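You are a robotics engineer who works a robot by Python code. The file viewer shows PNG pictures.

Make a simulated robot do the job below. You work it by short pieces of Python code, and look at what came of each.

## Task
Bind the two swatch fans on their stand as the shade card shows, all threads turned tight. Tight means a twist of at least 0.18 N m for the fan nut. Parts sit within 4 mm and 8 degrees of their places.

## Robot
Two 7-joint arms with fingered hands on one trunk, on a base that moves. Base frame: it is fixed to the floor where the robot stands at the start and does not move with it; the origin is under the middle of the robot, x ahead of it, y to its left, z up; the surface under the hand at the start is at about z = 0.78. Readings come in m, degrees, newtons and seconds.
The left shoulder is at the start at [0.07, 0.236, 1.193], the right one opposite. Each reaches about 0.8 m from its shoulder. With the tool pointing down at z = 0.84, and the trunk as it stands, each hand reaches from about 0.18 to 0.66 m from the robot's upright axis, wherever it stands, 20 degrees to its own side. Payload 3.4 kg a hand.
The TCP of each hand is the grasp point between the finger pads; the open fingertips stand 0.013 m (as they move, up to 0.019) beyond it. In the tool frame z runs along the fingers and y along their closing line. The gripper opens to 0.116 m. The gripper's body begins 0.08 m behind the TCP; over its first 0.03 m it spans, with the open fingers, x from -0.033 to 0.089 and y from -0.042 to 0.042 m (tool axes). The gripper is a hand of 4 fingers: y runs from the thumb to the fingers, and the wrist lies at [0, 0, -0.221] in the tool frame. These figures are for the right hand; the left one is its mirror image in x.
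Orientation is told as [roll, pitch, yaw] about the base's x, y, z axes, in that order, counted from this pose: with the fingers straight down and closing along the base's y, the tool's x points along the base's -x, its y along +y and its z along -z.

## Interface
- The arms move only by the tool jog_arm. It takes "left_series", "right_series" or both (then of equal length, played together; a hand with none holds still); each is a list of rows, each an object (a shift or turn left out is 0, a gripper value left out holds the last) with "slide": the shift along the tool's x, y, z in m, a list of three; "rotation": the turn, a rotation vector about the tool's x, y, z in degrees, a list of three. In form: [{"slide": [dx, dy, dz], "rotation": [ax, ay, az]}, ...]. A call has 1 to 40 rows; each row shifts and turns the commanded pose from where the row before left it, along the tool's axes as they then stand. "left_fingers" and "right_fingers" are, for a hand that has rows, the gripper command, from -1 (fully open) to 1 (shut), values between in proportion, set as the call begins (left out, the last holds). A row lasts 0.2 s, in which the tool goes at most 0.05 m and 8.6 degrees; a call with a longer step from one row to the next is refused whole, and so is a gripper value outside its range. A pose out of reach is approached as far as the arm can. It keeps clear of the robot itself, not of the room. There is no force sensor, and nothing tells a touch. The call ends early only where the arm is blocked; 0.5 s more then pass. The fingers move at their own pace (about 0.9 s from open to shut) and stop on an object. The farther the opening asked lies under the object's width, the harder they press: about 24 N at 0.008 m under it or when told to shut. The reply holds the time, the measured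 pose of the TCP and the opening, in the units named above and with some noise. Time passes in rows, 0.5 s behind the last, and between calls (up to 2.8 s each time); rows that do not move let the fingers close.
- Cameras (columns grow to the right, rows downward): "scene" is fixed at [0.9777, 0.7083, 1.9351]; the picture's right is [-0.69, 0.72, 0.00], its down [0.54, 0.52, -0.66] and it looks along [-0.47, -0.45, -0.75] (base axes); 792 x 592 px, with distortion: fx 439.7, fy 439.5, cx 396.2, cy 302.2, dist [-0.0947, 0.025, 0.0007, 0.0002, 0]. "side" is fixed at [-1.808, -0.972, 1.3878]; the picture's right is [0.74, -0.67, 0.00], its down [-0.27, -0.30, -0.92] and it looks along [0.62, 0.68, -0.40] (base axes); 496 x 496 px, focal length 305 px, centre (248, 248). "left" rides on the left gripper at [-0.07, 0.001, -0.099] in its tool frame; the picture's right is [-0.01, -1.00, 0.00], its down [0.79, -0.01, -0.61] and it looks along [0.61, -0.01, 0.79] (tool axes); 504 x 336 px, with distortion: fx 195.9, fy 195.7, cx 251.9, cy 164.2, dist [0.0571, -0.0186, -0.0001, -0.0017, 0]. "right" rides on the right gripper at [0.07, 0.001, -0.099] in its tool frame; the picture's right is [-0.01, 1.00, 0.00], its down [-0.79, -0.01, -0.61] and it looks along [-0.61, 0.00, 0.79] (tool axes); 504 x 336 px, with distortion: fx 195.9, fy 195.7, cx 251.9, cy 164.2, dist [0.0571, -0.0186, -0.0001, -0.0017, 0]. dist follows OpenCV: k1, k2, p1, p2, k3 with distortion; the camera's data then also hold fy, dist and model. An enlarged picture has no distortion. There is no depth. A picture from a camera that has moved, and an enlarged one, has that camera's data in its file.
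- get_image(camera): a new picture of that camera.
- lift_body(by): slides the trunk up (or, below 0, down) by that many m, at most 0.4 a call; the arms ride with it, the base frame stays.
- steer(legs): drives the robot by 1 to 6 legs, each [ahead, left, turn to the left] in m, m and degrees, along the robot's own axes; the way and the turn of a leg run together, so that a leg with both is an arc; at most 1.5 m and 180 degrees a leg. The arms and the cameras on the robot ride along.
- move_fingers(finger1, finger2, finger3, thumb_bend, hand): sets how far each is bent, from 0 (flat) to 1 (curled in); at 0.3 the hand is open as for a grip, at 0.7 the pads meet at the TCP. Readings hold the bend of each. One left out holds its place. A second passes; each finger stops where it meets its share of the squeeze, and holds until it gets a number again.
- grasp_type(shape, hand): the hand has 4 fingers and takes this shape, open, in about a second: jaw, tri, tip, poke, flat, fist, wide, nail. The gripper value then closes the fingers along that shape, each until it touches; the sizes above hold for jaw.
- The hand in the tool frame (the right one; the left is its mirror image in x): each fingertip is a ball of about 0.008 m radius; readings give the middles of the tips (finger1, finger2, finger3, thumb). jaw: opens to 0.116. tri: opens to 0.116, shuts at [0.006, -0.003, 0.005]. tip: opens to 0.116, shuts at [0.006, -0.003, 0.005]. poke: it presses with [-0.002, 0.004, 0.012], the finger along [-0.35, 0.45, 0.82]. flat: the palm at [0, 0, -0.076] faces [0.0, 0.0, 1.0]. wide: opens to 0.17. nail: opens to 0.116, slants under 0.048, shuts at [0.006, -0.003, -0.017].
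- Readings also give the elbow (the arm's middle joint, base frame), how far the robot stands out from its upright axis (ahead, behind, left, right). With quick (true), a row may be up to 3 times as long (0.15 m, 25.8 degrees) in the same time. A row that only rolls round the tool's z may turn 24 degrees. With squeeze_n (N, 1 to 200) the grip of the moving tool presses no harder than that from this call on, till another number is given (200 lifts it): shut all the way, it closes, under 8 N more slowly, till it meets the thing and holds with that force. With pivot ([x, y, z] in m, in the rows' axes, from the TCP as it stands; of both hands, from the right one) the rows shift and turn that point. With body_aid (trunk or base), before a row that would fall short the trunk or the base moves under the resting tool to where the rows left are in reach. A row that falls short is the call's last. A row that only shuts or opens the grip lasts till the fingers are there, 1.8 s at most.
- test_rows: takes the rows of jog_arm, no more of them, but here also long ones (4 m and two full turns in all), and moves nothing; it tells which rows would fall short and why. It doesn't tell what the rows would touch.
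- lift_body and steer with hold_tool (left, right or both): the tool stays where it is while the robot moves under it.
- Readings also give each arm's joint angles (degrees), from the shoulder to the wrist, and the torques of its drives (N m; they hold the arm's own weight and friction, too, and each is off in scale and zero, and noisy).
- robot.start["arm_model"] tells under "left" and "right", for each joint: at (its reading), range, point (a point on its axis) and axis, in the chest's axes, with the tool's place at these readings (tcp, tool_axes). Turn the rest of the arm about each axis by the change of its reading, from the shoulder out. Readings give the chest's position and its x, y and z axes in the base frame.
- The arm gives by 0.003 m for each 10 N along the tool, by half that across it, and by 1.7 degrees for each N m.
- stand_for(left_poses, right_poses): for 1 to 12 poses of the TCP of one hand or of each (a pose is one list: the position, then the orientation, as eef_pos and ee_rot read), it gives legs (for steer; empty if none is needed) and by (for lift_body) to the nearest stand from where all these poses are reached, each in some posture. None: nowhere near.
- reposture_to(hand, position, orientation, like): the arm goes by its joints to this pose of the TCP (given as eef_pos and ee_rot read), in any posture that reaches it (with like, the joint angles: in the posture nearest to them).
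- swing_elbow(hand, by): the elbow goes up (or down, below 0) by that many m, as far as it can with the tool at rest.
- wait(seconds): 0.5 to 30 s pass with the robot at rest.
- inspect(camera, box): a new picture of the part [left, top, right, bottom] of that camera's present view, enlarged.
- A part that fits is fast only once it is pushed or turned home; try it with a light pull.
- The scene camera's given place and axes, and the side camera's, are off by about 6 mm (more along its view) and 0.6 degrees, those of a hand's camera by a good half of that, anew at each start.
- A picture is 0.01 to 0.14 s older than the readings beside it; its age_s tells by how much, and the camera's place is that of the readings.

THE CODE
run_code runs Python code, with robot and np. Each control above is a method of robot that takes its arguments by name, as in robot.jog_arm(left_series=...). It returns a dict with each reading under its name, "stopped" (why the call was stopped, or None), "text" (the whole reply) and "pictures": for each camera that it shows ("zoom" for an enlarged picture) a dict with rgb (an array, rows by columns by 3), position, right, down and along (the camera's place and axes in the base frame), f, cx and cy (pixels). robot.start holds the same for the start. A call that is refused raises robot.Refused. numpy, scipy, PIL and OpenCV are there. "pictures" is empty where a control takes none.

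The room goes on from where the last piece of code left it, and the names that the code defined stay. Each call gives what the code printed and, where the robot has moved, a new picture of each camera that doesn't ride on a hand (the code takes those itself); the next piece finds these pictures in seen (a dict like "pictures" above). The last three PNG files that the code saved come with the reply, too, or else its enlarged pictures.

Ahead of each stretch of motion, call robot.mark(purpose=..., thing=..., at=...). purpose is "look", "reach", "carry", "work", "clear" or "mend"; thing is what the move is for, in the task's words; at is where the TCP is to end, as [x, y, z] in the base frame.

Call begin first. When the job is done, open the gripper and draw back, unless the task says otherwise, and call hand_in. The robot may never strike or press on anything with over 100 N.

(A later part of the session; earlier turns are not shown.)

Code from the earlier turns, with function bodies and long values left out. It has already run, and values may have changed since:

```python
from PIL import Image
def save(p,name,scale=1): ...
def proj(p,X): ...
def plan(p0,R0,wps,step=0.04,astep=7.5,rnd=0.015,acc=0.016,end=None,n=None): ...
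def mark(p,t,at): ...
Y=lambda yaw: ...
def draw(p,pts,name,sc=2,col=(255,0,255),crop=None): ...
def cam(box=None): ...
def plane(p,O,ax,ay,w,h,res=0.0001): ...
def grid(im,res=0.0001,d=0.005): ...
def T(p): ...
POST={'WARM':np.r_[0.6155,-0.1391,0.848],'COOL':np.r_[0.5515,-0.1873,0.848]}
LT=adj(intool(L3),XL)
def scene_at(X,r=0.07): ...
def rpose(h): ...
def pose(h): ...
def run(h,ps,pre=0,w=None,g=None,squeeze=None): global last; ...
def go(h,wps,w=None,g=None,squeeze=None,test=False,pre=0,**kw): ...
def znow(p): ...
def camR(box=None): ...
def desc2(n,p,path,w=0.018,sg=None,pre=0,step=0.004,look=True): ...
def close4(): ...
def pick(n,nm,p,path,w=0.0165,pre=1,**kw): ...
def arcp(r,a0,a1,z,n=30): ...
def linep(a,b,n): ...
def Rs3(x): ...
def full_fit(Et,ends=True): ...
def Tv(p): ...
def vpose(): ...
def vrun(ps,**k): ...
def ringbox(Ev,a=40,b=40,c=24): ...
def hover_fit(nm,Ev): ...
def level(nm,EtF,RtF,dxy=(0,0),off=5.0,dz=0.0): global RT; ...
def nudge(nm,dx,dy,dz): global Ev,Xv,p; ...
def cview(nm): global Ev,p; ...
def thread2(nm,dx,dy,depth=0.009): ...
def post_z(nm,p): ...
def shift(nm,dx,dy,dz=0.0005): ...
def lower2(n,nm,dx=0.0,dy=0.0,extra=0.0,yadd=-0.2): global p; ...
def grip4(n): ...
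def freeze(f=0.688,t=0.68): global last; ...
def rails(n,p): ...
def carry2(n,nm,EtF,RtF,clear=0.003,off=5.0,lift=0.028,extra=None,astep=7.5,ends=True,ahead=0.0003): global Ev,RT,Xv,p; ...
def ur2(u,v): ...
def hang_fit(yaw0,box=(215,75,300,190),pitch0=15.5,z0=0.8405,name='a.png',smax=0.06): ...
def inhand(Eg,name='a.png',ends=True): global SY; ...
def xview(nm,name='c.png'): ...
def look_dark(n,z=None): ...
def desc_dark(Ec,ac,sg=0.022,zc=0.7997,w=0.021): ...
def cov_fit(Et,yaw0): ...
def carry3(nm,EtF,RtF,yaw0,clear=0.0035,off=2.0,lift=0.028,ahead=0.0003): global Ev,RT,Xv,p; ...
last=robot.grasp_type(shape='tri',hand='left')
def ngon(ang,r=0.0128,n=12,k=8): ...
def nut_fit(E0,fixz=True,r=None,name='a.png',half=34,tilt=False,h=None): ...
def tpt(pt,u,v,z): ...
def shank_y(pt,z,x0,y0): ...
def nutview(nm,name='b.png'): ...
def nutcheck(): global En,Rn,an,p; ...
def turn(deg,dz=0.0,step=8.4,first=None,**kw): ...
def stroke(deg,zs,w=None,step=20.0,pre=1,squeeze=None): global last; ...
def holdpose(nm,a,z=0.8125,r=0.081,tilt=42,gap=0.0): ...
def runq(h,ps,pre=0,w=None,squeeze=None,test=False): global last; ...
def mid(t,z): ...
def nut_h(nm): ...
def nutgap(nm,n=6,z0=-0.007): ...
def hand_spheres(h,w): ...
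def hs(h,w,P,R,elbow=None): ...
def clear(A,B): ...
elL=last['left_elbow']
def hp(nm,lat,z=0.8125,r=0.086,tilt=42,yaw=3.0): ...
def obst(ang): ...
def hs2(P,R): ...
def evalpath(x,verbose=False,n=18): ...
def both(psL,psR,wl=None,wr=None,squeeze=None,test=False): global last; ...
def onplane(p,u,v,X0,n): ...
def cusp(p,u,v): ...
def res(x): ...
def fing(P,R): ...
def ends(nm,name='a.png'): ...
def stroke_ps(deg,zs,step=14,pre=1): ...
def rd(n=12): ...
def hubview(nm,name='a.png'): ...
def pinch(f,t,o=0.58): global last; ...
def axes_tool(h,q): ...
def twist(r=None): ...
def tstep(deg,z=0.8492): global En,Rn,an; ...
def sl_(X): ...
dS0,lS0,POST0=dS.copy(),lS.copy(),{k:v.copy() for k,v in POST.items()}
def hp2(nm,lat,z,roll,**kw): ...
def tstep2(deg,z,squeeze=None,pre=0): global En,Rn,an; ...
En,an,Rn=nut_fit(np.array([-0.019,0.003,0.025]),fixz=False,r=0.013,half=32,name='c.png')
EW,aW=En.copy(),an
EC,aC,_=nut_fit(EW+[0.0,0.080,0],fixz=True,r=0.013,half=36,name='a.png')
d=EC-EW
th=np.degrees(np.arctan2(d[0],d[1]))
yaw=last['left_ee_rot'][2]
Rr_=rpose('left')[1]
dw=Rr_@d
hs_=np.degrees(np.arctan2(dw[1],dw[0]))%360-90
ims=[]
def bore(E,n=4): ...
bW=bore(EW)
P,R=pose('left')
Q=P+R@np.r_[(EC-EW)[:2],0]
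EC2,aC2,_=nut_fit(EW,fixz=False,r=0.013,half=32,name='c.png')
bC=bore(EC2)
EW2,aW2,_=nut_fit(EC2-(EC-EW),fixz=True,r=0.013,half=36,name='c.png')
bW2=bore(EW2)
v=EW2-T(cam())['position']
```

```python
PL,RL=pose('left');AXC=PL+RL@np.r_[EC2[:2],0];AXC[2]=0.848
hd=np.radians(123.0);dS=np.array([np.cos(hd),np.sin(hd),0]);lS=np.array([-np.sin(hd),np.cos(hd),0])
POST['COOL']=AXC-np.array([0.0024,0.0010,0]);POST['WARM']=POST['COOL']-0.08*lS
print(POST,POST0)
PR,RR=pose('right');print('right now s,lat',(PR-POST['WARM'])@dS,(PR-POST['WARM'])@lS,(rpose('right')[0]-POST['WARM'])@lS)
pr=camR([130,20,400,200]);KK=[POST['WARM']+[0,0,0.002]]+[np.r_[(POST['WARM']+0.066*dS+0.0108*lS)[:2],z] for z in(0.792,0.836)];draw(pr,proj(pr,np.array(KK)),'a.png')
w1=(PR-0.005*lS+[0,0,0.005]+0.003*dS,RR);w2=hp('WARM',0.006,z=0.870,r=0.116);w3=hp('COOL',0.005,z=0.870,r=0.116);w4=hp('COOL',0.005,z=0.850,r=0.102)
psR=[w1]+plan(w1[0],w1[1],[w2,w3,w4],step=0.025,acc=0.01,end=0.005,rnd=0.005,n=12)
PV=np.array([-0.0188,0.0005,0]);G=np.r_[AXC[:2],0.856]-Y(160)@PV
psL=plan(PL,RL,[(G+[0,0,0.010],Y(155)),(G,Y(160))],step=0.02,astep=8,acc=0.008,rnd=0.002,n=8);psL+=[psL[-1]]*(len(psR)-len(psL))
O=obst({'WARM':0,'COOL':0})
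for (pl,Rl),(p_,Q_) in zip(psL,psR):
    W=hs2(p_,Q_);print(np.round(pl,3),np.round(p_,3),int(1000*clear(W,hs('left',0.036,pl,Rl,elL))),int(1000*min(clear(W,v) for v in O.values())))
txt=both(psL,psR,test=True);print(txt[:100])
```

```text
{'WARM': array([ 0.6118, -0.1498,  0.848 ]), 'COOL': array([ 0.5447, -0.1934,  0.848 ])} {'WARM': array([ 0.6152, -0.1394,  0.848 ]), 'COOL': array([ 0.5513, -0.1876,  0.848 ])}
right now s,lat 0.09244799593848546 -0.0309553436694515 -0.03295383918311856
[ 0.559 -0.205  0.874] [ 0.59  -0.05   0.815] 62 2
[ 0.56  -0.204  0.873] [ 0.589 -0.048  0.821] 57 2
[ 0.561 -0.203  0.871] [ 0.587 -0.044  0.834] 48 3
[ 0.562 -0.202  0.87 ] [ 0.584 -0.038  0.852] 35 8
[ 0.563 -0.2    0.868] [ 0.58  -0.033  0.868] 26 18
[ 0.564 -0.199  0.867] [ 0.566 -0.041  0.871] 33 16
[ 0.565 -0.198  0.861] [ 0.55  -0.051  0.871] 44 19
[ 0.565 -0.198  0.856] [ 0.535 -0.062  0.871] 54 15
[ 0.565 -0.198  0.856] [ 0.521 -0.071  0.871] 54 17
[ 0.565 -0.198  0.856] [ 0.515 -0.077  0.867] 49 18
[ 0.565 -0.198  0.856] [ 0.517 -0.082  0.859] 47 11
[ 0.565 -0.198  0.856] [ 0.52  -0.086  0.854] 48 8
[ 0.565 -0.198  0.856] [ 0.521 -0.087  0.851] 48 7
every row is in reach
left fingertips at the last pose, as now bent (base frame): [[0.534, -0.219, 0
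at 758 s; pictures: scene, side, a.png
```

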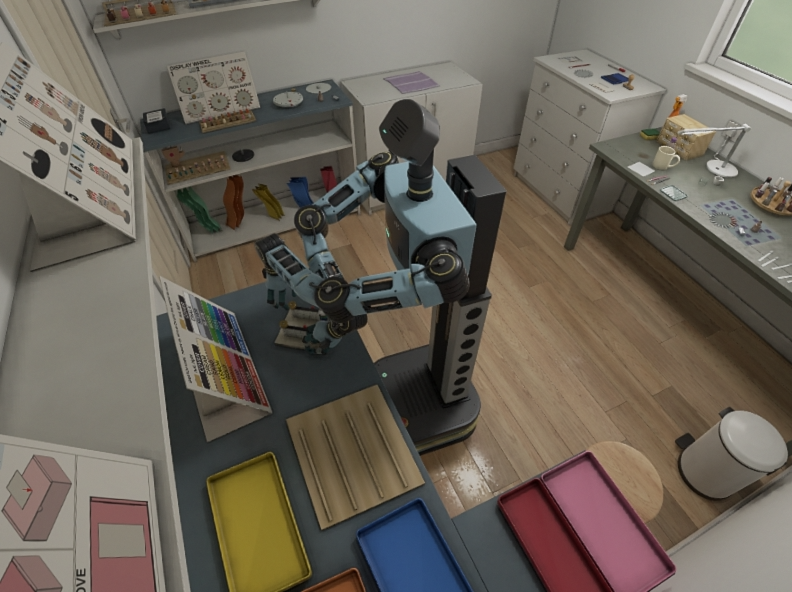

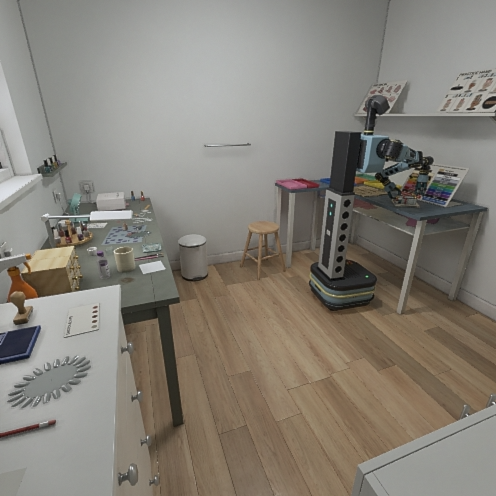

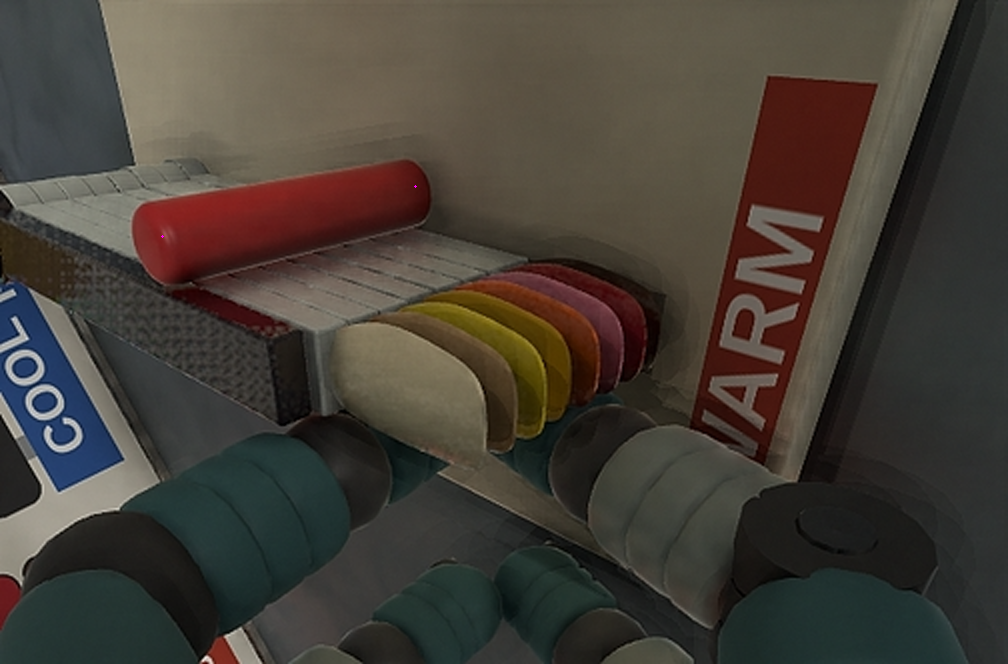

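```python
mark('reach','cool fan',hp('COOL',0,z=0.81)[0])
both(psL,psR,wl=0.036);nm='COOL';YAW=[160.0];AX=AXC.copy()
print(last['right_fingertips'],last['right_joint torques'])
pr=camR([130,20,400,200]);KK=[POST['COOL']+[0,0,0.002]]+[np.r_[(POST[n_]+0.066*dS+0.0108*lS)[:2],z] for n_ in('COOL','WARM') for z in(0.792,0.836)];draw(pr,proj(pr,np.array(KK)),'a.png')
En,an,Rn=nut_fit(np.array([-0.019,0.0005,0.006]),fixz=False,r=0.013,half=32,name='c.png');print('cool abs',(an-last['left_ee_rot'][2])%30-30)
ps=scene_at(np.r_[0.56,-0.13,0.81],0.085);save(ps,'b.png',1.4)
```

```text
t 761.4 left [0.5623, -0.1983, 0.8564] [0.0, -0.1, 159.4] w 0.0345 q [68.9, -10.1, -83.6, 58.5, -113.0, 87.5, 164.9] stop None
   reading-cmd mm [-2.6  0.   0.4]
t 761.4 right [0.5187, -0.0857, 0.8525] [-42.1, 0.1, 30.2] w 0.0002 q [87.8, -3.7, -122.3, 110.3, 56.0, -98.9, -25.8] stop None
   reading-cmd mm [-1.9  1.7  1.7]
[[0.0194, 0.0038, 0.0043], [-0.0187, 0.0072, 0.0048], [-0.019, 0.0005, 0.0013], [0.0178, -0.0026, 0.0031]] [11.44, -0.55, 5.32, 0.91, -0.16, -0.61, -0.01]
nut top in tool [-18.66   0.63   5.92] corner at 17.8 r 0.013 tilt  [np.float64(-0.839), np.float64(-0.839), np.float64(-0.839), np.float64(-0.839)]
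cool abs -21.593825527415675
at 761 s; pictures: scene, side, a.png, c.png, b.png
```

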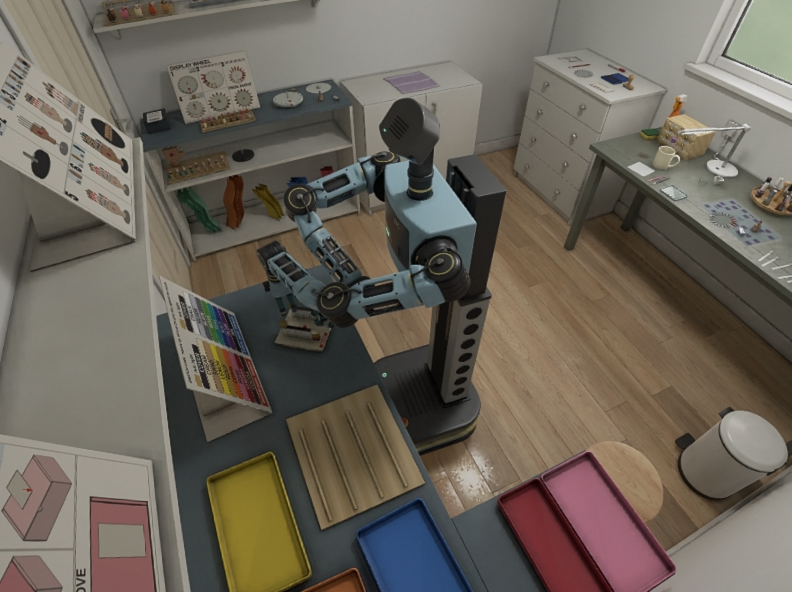

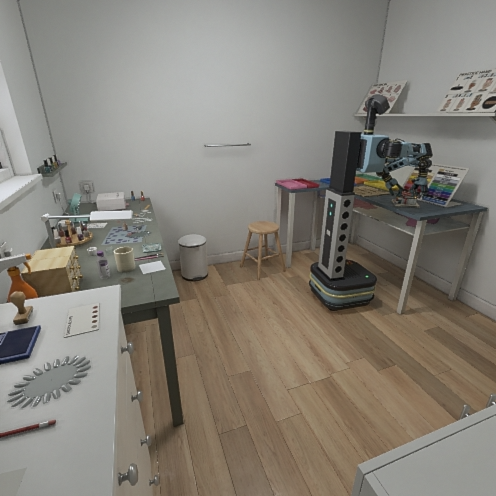

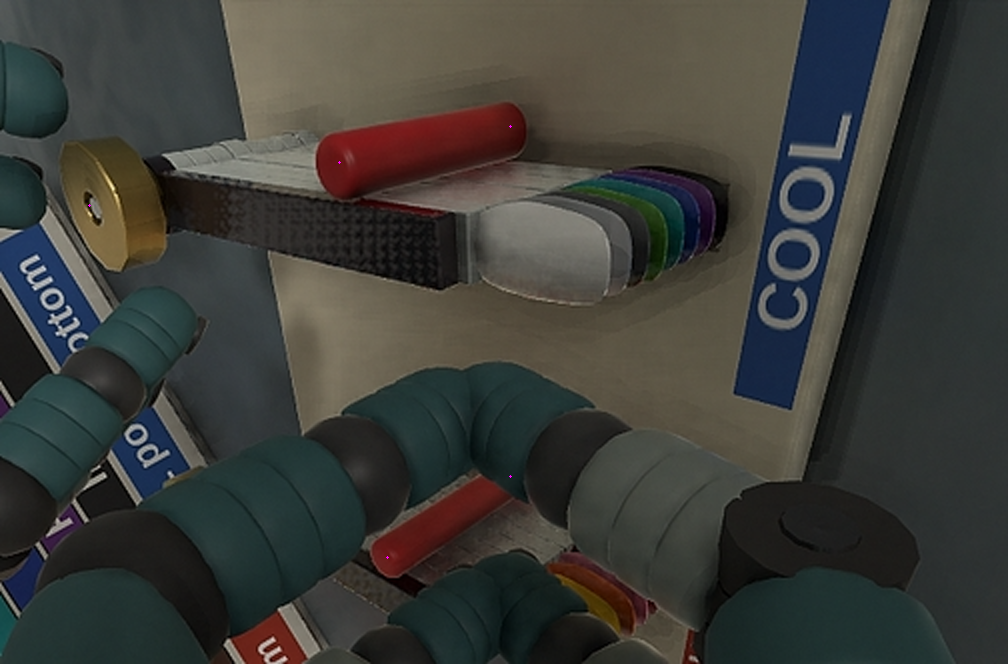

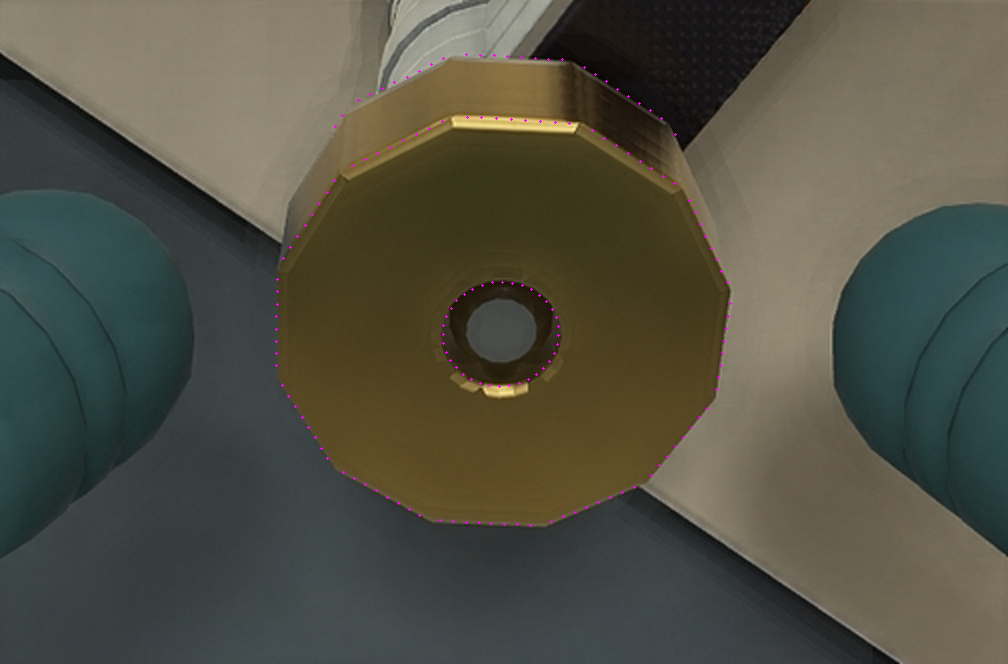

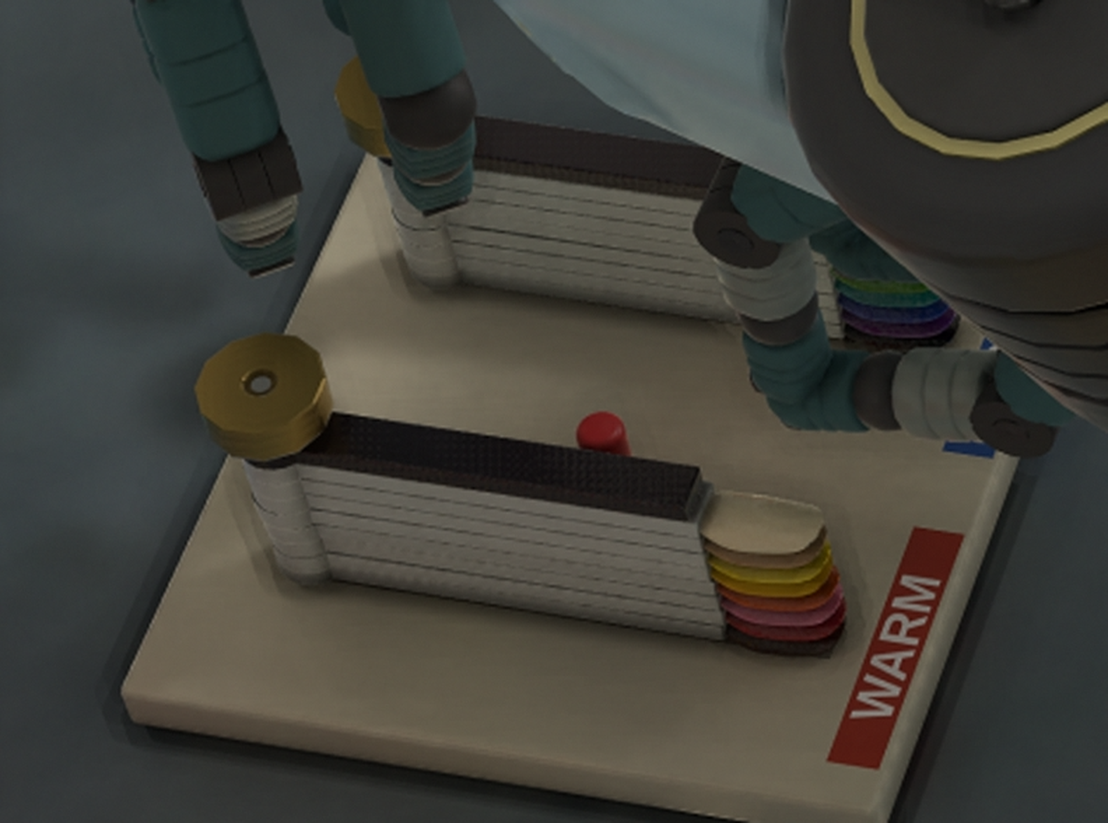

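```python
Pc,Rc=pose('right');PL,RL=pose('left');AX=PL+RL@np.array([En[0],En[1],0])
a=hp('COOL',0.005,z=0.832,r=0.094);b=hp('COOL',0.0045,z=0.8118,r=0.089);d=hp2('COOL',-0.0006,0.8108,1.0,r=0.087)
psR=plan(Pc,Rc,[a,b],step=0.012,acc=0.007,end=0.003,rnd=0.002)+plan(b[0],b[1],[d],step=0.002,acc=0.002,n=3)
G=np.r_[AX[:2],0.849]-Y(160)@PV;psL=plan(PL,RL,[(G,RL)],step=0.004,acc=0.003,n=3);psL+=[psL[-1]]*(len(psR)-len(psL))
mark('work','cool fan',d[0]);both(psL,psR)
print(last['right_fingertips'],last['right_joint torques'],'reading lat',(rpose('right')[0]-POST['COOL'])@lS)
En,an,Rn=nut_fit(np.array([-0.019,0.0005,-0.001]),fixz=False,r=0.013,half=32,name='c.png');print('cool abs',(an-last['left_ee_rot'][2])%30-30)
hubview('COOL','b.png');ends('COOL')
```

```text
t 763.9 left [0.5604, -0.1978, 0.8496] [0.0, -0.1, 159.4] w 0.0345 q [68.3, -10.3, -84.1, 57.7, -113.3, 86.7, 164.6] stop None
   reading-cmd mm [-4.6  0.7  0.6]
t 763.9 right [0.5234, -0.1021, 0.8155] [-42.6, 0.5, 30.1] w 0.0002 q [84.2, -3.7, -127.0, 105.5, 51.9, -95.0, -26.3] stop None
   reading-cmd mm [-0.7  1.   4.4]
[[0.0189, 0.0098, 0.0059], [-0.0185, 0.0123, 0.0072], [-0.0189, -0.0005, 0.0008], [0.0175, -0.0051, 0.0035]] [5.54, -0.73, 1.97, 3.08, 1.19, 1.38, -0.07] reading lat -0.031870552164101826
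nut top in tool [-18.1    0.89  -0.38] corner at 17.5 r 0.013 tilt  [np.float64(-0.812), np.float64(-0.812), np.float64(-0.812), np.float64(-0.812)]
cool abs -21.9094202770996
px per mm 18.743150995190202
at 764 s; pictures: scene, side, c.png, b.png, a.png
```

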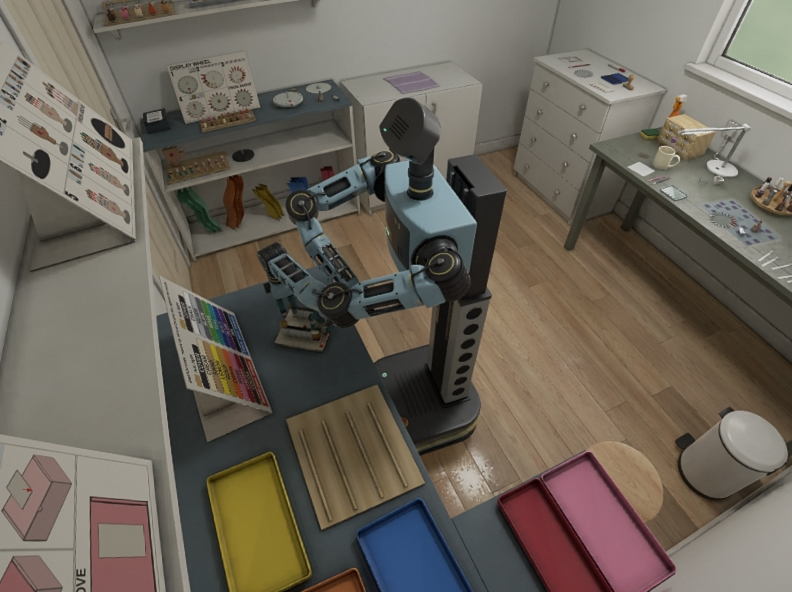

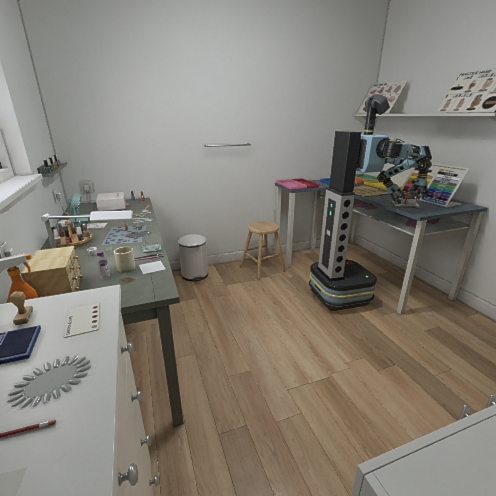

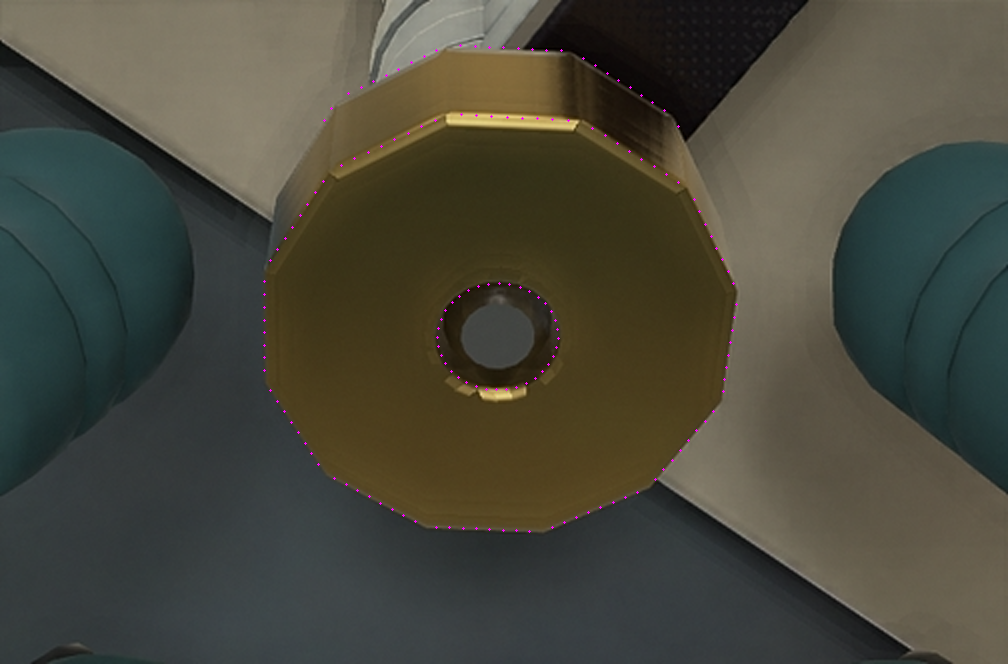

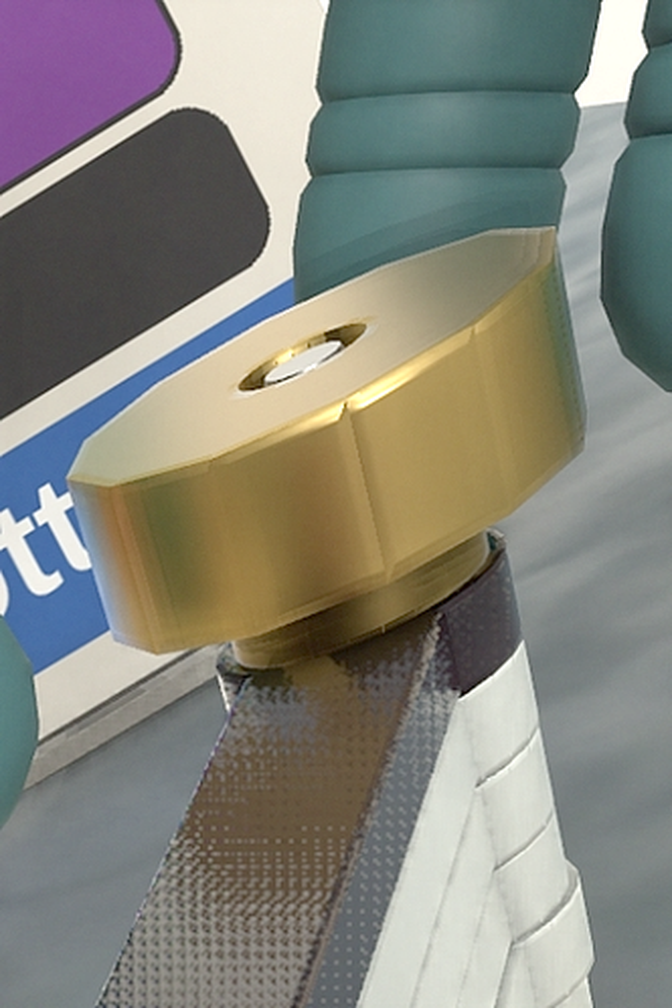

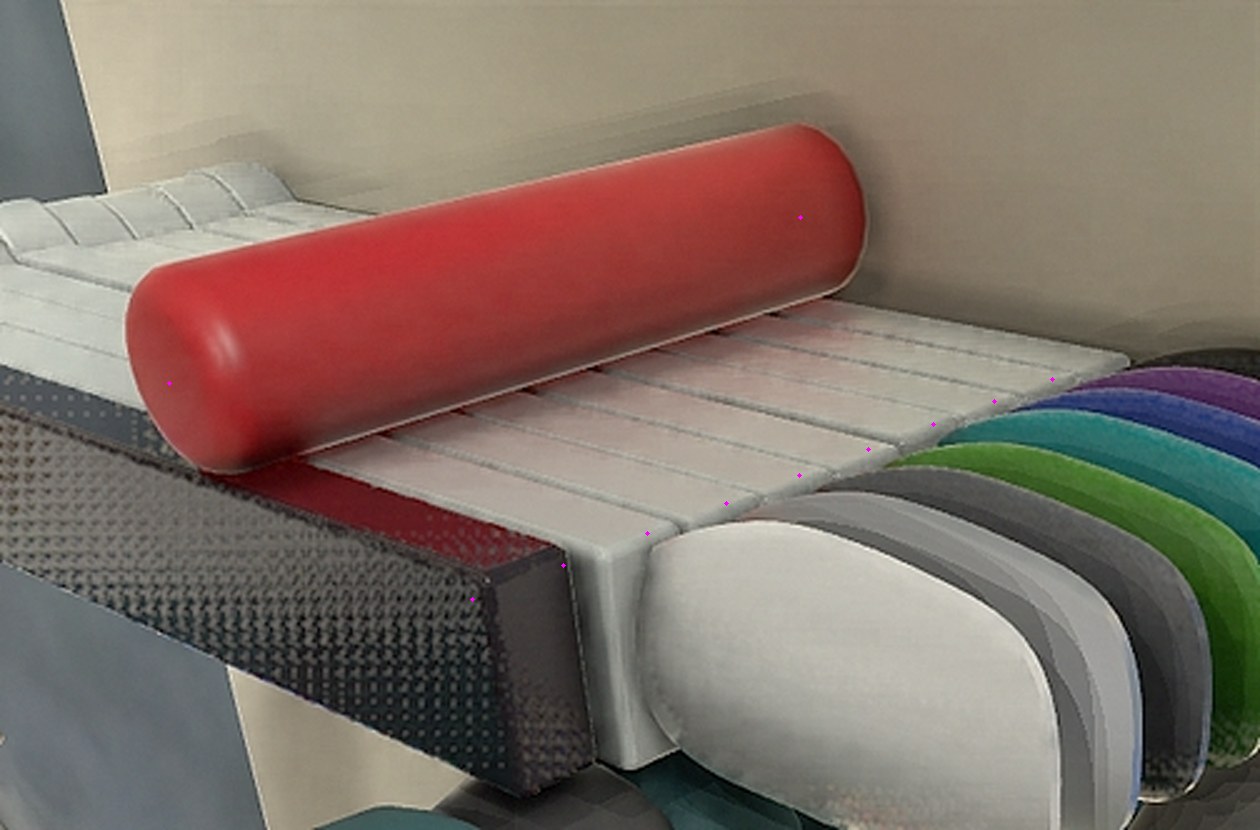

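```python
bC=bore(En);v=En-T(cam())['position'];print('cool view',v/v[2])
RLr=rpose('left')[1];E2=En+RLr.T@(-0.08*lS);v=E2-T(cam())['position'];print('warm view',v/v[2],proj(LT,E2))
save(cam(),'a.png',2)
try:
    bW3=bore(E2)
except Exception as e: print(e);bW3=bC*0
Image.fromarray(grid(np.hstack([bC,bW3]).copy(),0.00002,0.001)).save('b.png')
acc=[]
for i in range(8):
    ps=scene_at(POST['WARM'],0.03);acc.append(plane(ps,POST['WARM']+[0,0,0.002],dS,lS,0.03001,0.03001,0.00004).astype(float))
Image.fromarray((255*np.clip(np.mean(acc,0)/120,0,1)**0.7).astype(np.uint8)).save('c.png');v=POST['WARM']-ps['position'];print(v@dS/-v[2],v@lS/-v[2])
```

```text
cool view [ 0.5667 -0.0292  1.    ]
warm view [ 1.059  -0.6964  1.    ] [[346.3321 195.5916]]
-0.4766510316492415 0.7122864997559035
at 764 s; pictures: a.png, b.png, c.png
```

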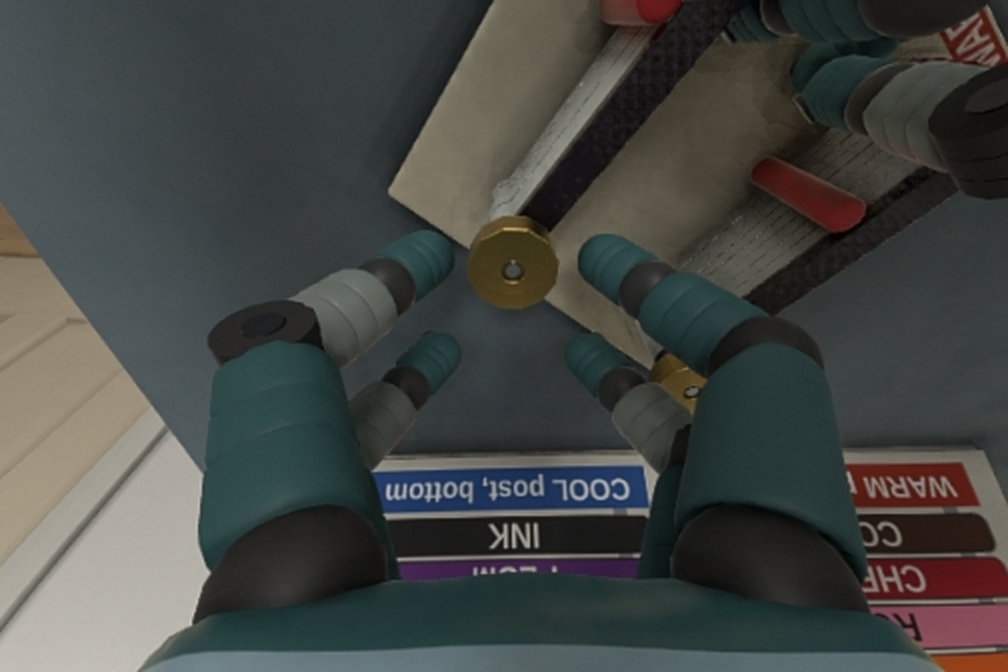

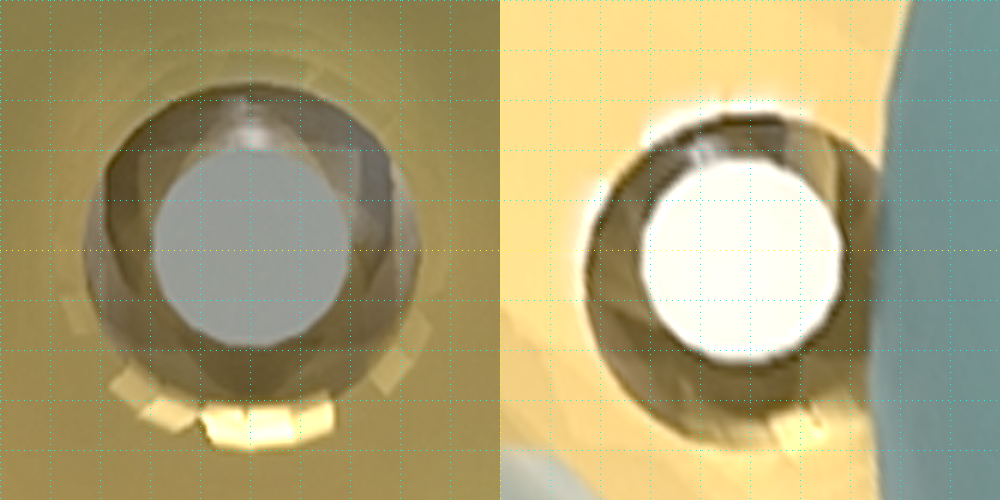

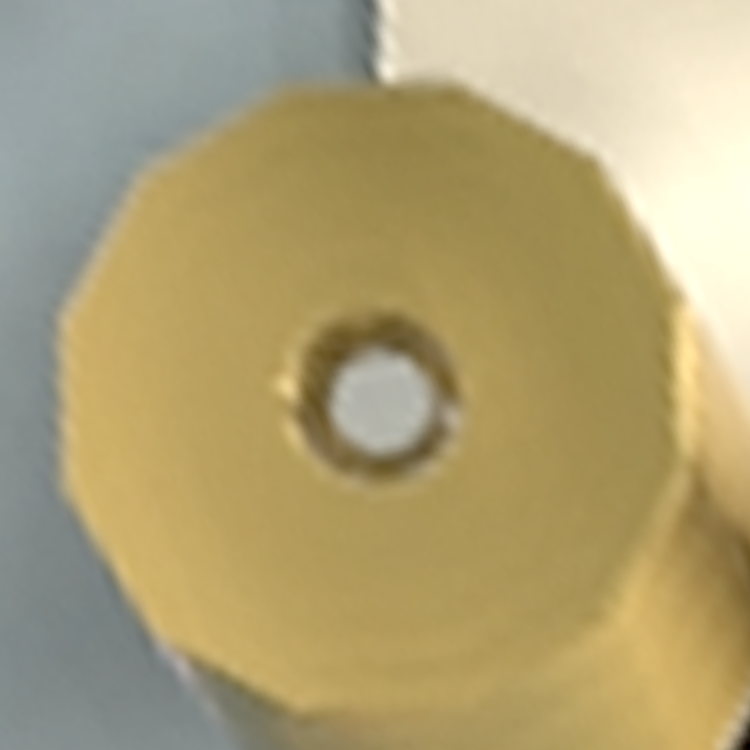

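```python
PL,RL=pose('left');AX=PL+RL@np.array([En[0],En[1],0]);PV=np.array([-0.0191,0.0022,0])
psL=[(np.r_[AX[:2],z]-Y(y)@PV,Y(y)) for y,z in((155,0.847),(149,0.8445),(146,0.8437))];psR=[hp2('COOL',-0.0003,0.8125,1.0,r=0.087)]*3
mark('work','fan nut',np.r_[AX[:2],0.8437]);both(psL,psR);YAW[0]=146.0;PV=np.array([-0.0191,0.0028,0])
P,R=pose('left');run('left',[(P,R)]*5,g=1.0,squeeze=200);print(last['left_bend'],last['left_fingertips'],last['right_joint torques']);twist()
En,an,Rn=nut_fit(np.array([-0.019,0.003,-0.006]),fixz=False,r=0.013,half=32,name='c.png');print('abs',(an-last['left_ee_rot'][2])%30-30)
for k in range(5):
    Tq,sl=tstep2(-7,0.8437)
    if Tq>0.27 or not(-0.013<En[2]<0.003): break
hubview('COOL','b.png');ends('COOL')
```

```text
t 765.1 left [0.5629, -0.2014, 0.8452] [-0.1, -0.3, 145.7] w 0.0345 q [68.7, -11.8, -85.3, 54.6, -112.1, 85.4, 149.8] stop None
   reading-cmd mm [-1.8  0.6  1.5]
t 765.1 right [0.5246, -0.1007, 0.8159] [-42.4, 0.9, 30.1] w 0.0002 q [84.2, -3.8, -126.9, 105.5, 52.2, -95.1, -26.5] stop None
   reading-cmd mm [0.3 2.2 3.1]
t 767.3 left [0.5632, -0.202, 0.845] [0.0, -0.3, 145.7] w 0.0001 q [68.7, -11.7, -85.3, 54.7, -112.1, 85.4, 149.9] stop None
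   reading-cmd mm [-1.5 -0.   1.3] rows 5
[0.61, 0.7, 0.7, 0.7] [[-0.0192, 0.02, 0.0094], [0.0192, 0.0082, 0.0065], [0.0194, -0.0082, 0.0064], [-0.0175, -0.0128, 0.0085]] [10.9, -0.25, 3.59, 1.56, 0.26, -0.68, -0.1]
   wrist moment [ 0.48 -0.07  0.03] Fy -2.1 twist 0.01
nut top in tool [-20.52   2.74  -6.11] corner at 3.8 r 0.013 tilt  [np.float64(-0.771), np.float64(-0.771), np.float64(-0.771), np.float64(-0.771)]
abs -21.94341122668908
t 768.2 left [0.5627, -0.2031, 0.8406] [-0.2, -0.1, 138.8] w 0.0001 q [68.7, -12.1, -86.2, 54.3, -111.9, 84.6, 143.4] stop None
   reading-cmd mm [-1.2  0.5 -3.1] [[-0.0188, 0.0183, 0.0071], [0.0192, 0.0082, 0.0065], [0.019, -0.0073, 0.0058], [-0.0196, -0.0118, 0.0071]] [17.02, -6.74, 7.21, 3.04, 0.13, -0.73, -0.18]
   wrist moment [ 0.73 -0.36 -0.2 ] Fy -3.2 twist 0.261
nut top in tool [-20.72   3.33 -10.07] corner at 28.0 r 0.013 tilt  [np.float64(-0.84), np.float64(-0.84), np.float64(-0.84), np.float64(-0.84)]
   slip 5.8 nut turned 1.1 yaw lag -0.2 nut top 0.8507 right [10.45, 0.37, 3.7, 1.0, 0.04, -0.63, 0.04]
t 769.0 left [0.5592, -0.2068, 0.8391] [-0.2, -0.1, 132.0] w 0.0001 q [68.9, -12.8, -86.8, 53.6, -111.5, 84.3, 136.6] stop None
   reading-cmd mm [-3.3 -1.3 -4.6] [[-0.0189, 0.0171, 0.0076], [0.0192, 0.0082, 0.0065], [0.019, -0.0073, 0.0058], [-0.0195, -0.0103, 0.0062]] [18.81, -5.41, 7.21, 2.66, -0.07, -0.02, -0.3]
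   wrist moment [ 0.04 -0.09 -0.32] Fy -0.2 twist 0.323
nut top in tool [-21.43   3.52 -11.24] corner at 21.8 r 0.013 tilt  [np.float64(-0.84), np.float64(-0.84), np.float64(-0.84), np.float64(-0.84)]
   slip 6.2 nut turned 0.6 yaw lag 0.0 nut top 0.8503 right [11.83, 0.21, 3.51, 1.48, -0.01, -0.88, -0.05]
px per mm 18.734416990510454
at 769 s; pictures: scene, side, c.png, b.png, a.png
```

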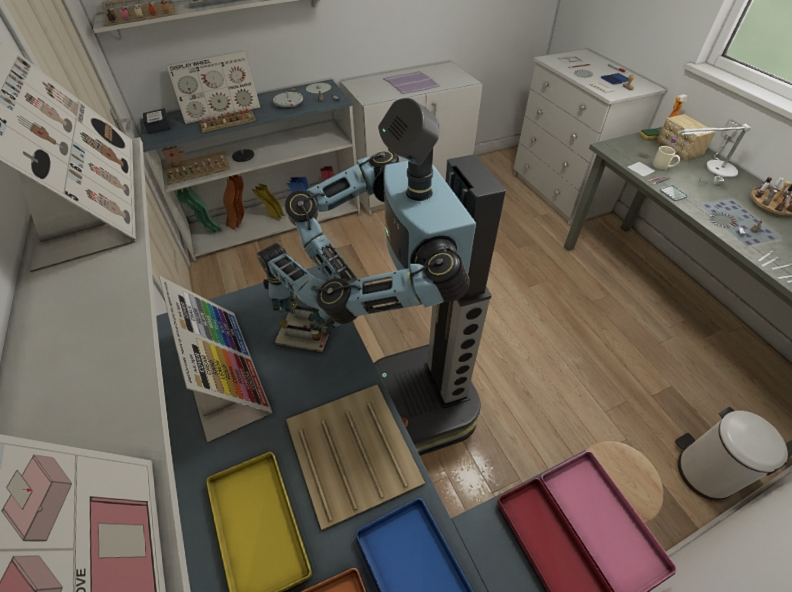

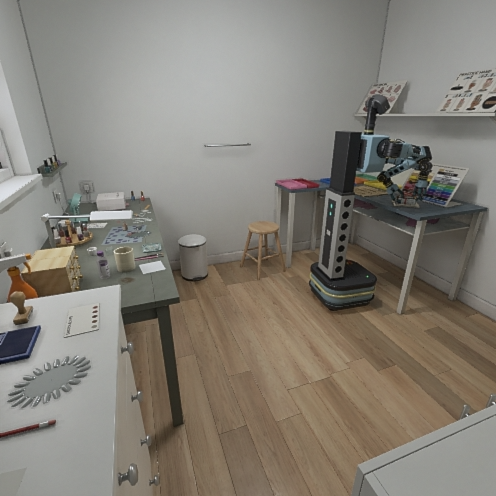

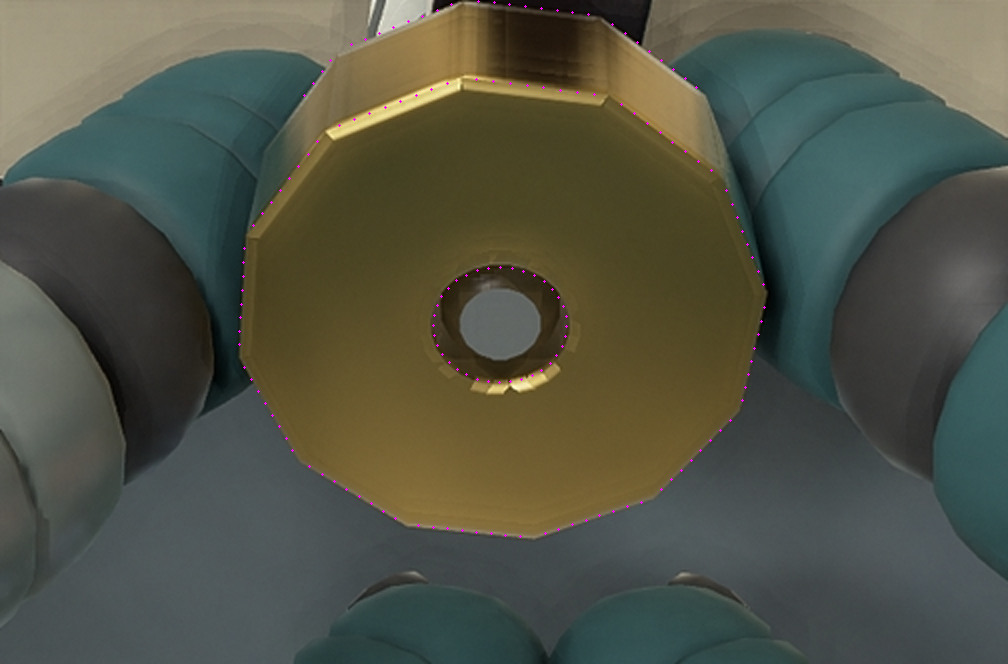

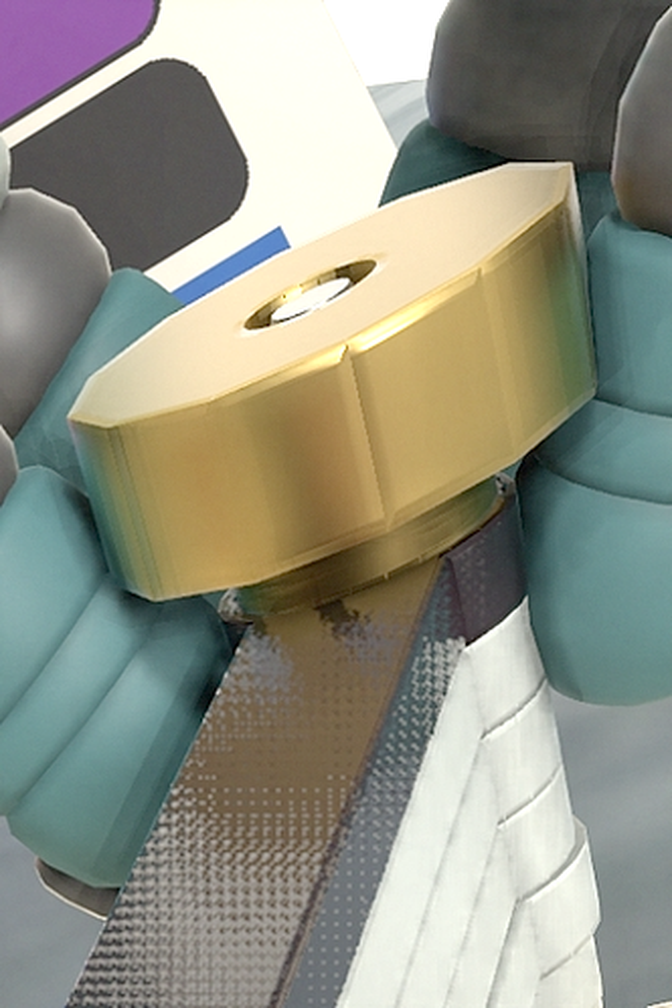

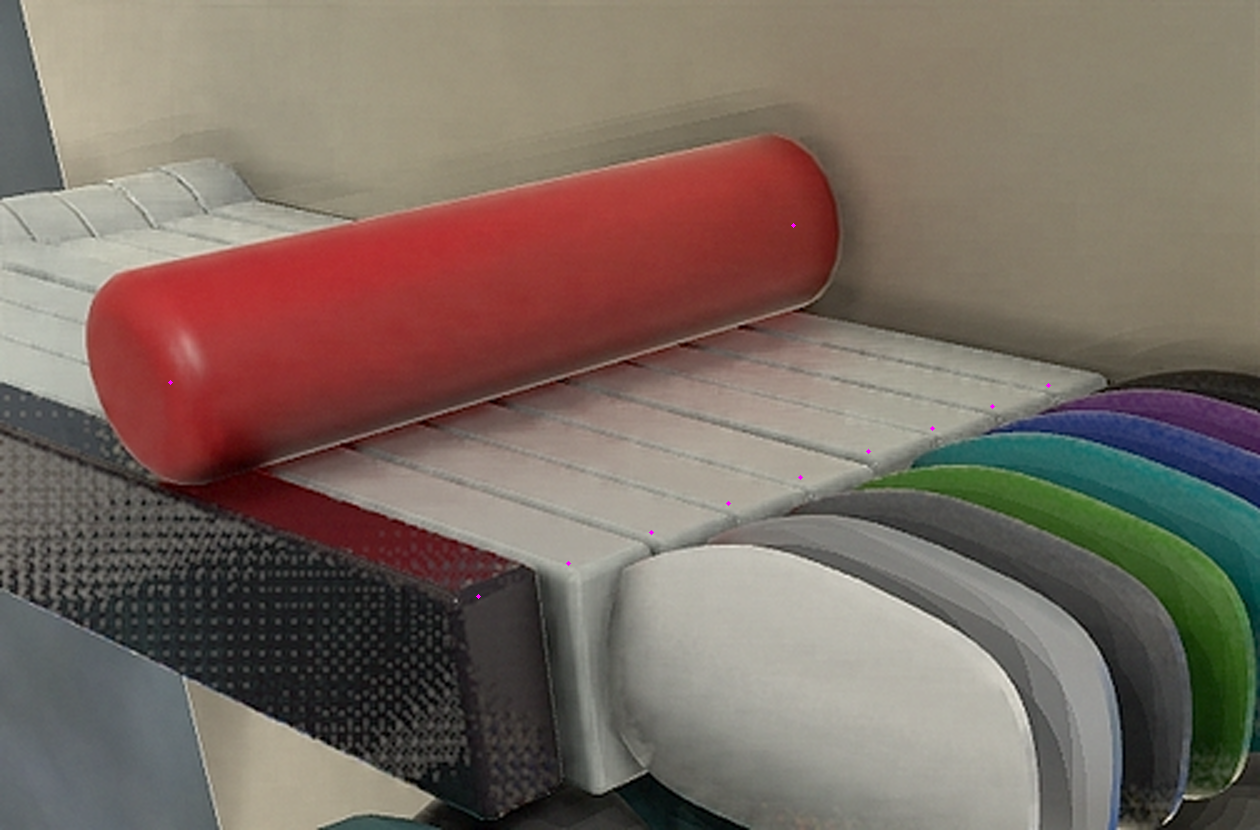

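```python
P,R=pose('left');HL=np.array([0.60,-0.20,0.965]);mark('clear','fan nut',HL)
run('left',[(np.r_[P[:2],z],R) for z in(0.8415,0.8392)]);twist()
PL,RL=pose('left');PR,RR=pose('right')
psL=[(PL,RL)]*3+plan(PL,RL,[(np.r_[PL[:2],0.885],RL),(PL+(HL-PL)*0.6,RL)],step=0.02,acc=0.008,end=0.012,rnd=0.004,n=8)
w1=(PR-0.0045*lS+[0,0,0.004]+0.003*dS,RR);w2=hp('COOL',0.005,z=0.858,r=0.112);w3=hp('COOL',0.005,z=0.890,r=0.145)
psR=[(PR,RR)]*4+[w1]+plan(w1[0],w1[1],[w2,w3],step=0.025,acc=0.012,end=0.015,rnd=0.005,n=6)
O=obst({'WARM':0,'COOL':0})
print([(int(1000*clear(hs2(p_,Q_),hs('left',0.05,pl,Rl,elL))),int(1000*min(clear(hs2(p_,Q_),v) for v in O.values()))) for (pl,Rl),(p_,Q_) in zip(psL,psR)])
txt=both(psL,psR,test=True);print(txt[:60])
if txt.startswith('every row'):
    both(psL,psR,wl=0.05)
    w4=hp('COOL',0.005,z=0.935,r=0.185)
    psL=plan(*pose('left'),[(HL,RL)],step=0.025,acc=0.015,n=5);psR=plan(*pose('right'),[w4],step=0.025,acc=0.015,n=5)
    txt=both(psL,psR,test=True);print(txt[:200])
    if txt.startswith('every row'): both(psL,psR,wl=0.08,wr=0.06)
    save(camR(),'a.png',2);save(cam(),'b.png',2);ps=scene_at(np.r_[0.55,-0.135,0.81],0.085);save(ps,'c.png',1.4)
```

```text
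t 769.7 left [0.5591, -0.2073, 0.8383] [-0.2, -0.3, 131.7] w 0.0001 q [68.9, -13.2, -86.9, 52.7, -111.4, 84.1, 135.9] stop None
   reading-cmd mm [-3.4 -1.8 -0.9] rows 2
   wrist moment [ 0.07  0.   -0.12] Fy -0.3 twist 0.126
[(44, -1), (44, -1), (44, -1), (47, -1), (53, 3), (59, 3), (63, 4), (66, 10), (75, 24), (85, 41), (87, 51)]
every row is in reach
left fingertips at the last pose, as n
t 773.3 left [0.5833, -0.2017, 0.9141] [-0.1, -0.6, 131.4] w 0.0499 q [76.6, -10.3, -81.4, 56.5, -106.8, 92.0, 134.7] stop None
   reading-cmd mm [-1.7  0.5 -0.6]
t 773.3 right [0.4947, -0.0491, 0.8924] [-42.3, 0.1, 30.4] w 0.0002 q [92.8, -9.4, -116.9, 114.7, 65.2, -103.9, -20.6] stop None
   reading-cmd mm [-2.5  2.3  1.6]
every row is in reach
left fingertips at the last pose, as now bent (base frame): [[0.56, -0.208, 0.961], [0.585, -0.237, 0.961], [0.634, -0.193, 0.962], [0.61, -0.165, 0.961]]
right fingertips at the
t 774.9 left [0.5985, -0.2011, 0.9649] [-0.1, -0.6, 131.4] w 0.0808 q [81.7, -9.7, -78.0, 56.0, -104.2, 96.7, 133.1] stop None
   reading-cmd mm [-1.5 -1.1 -0.1]
t 774.9 right [0.4742, -0.014, 0.9367] [-42.2, 0.0, 30.2] w 0.06 q [101.1, -16.1, -110.6, 116.4, 77.5, -105.0, -15.9] stop None
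   reading-cmd mm [-1.2  3.8  0.9]
at 775 s; pictures: scene, side, a.png, b.png, c.png
```

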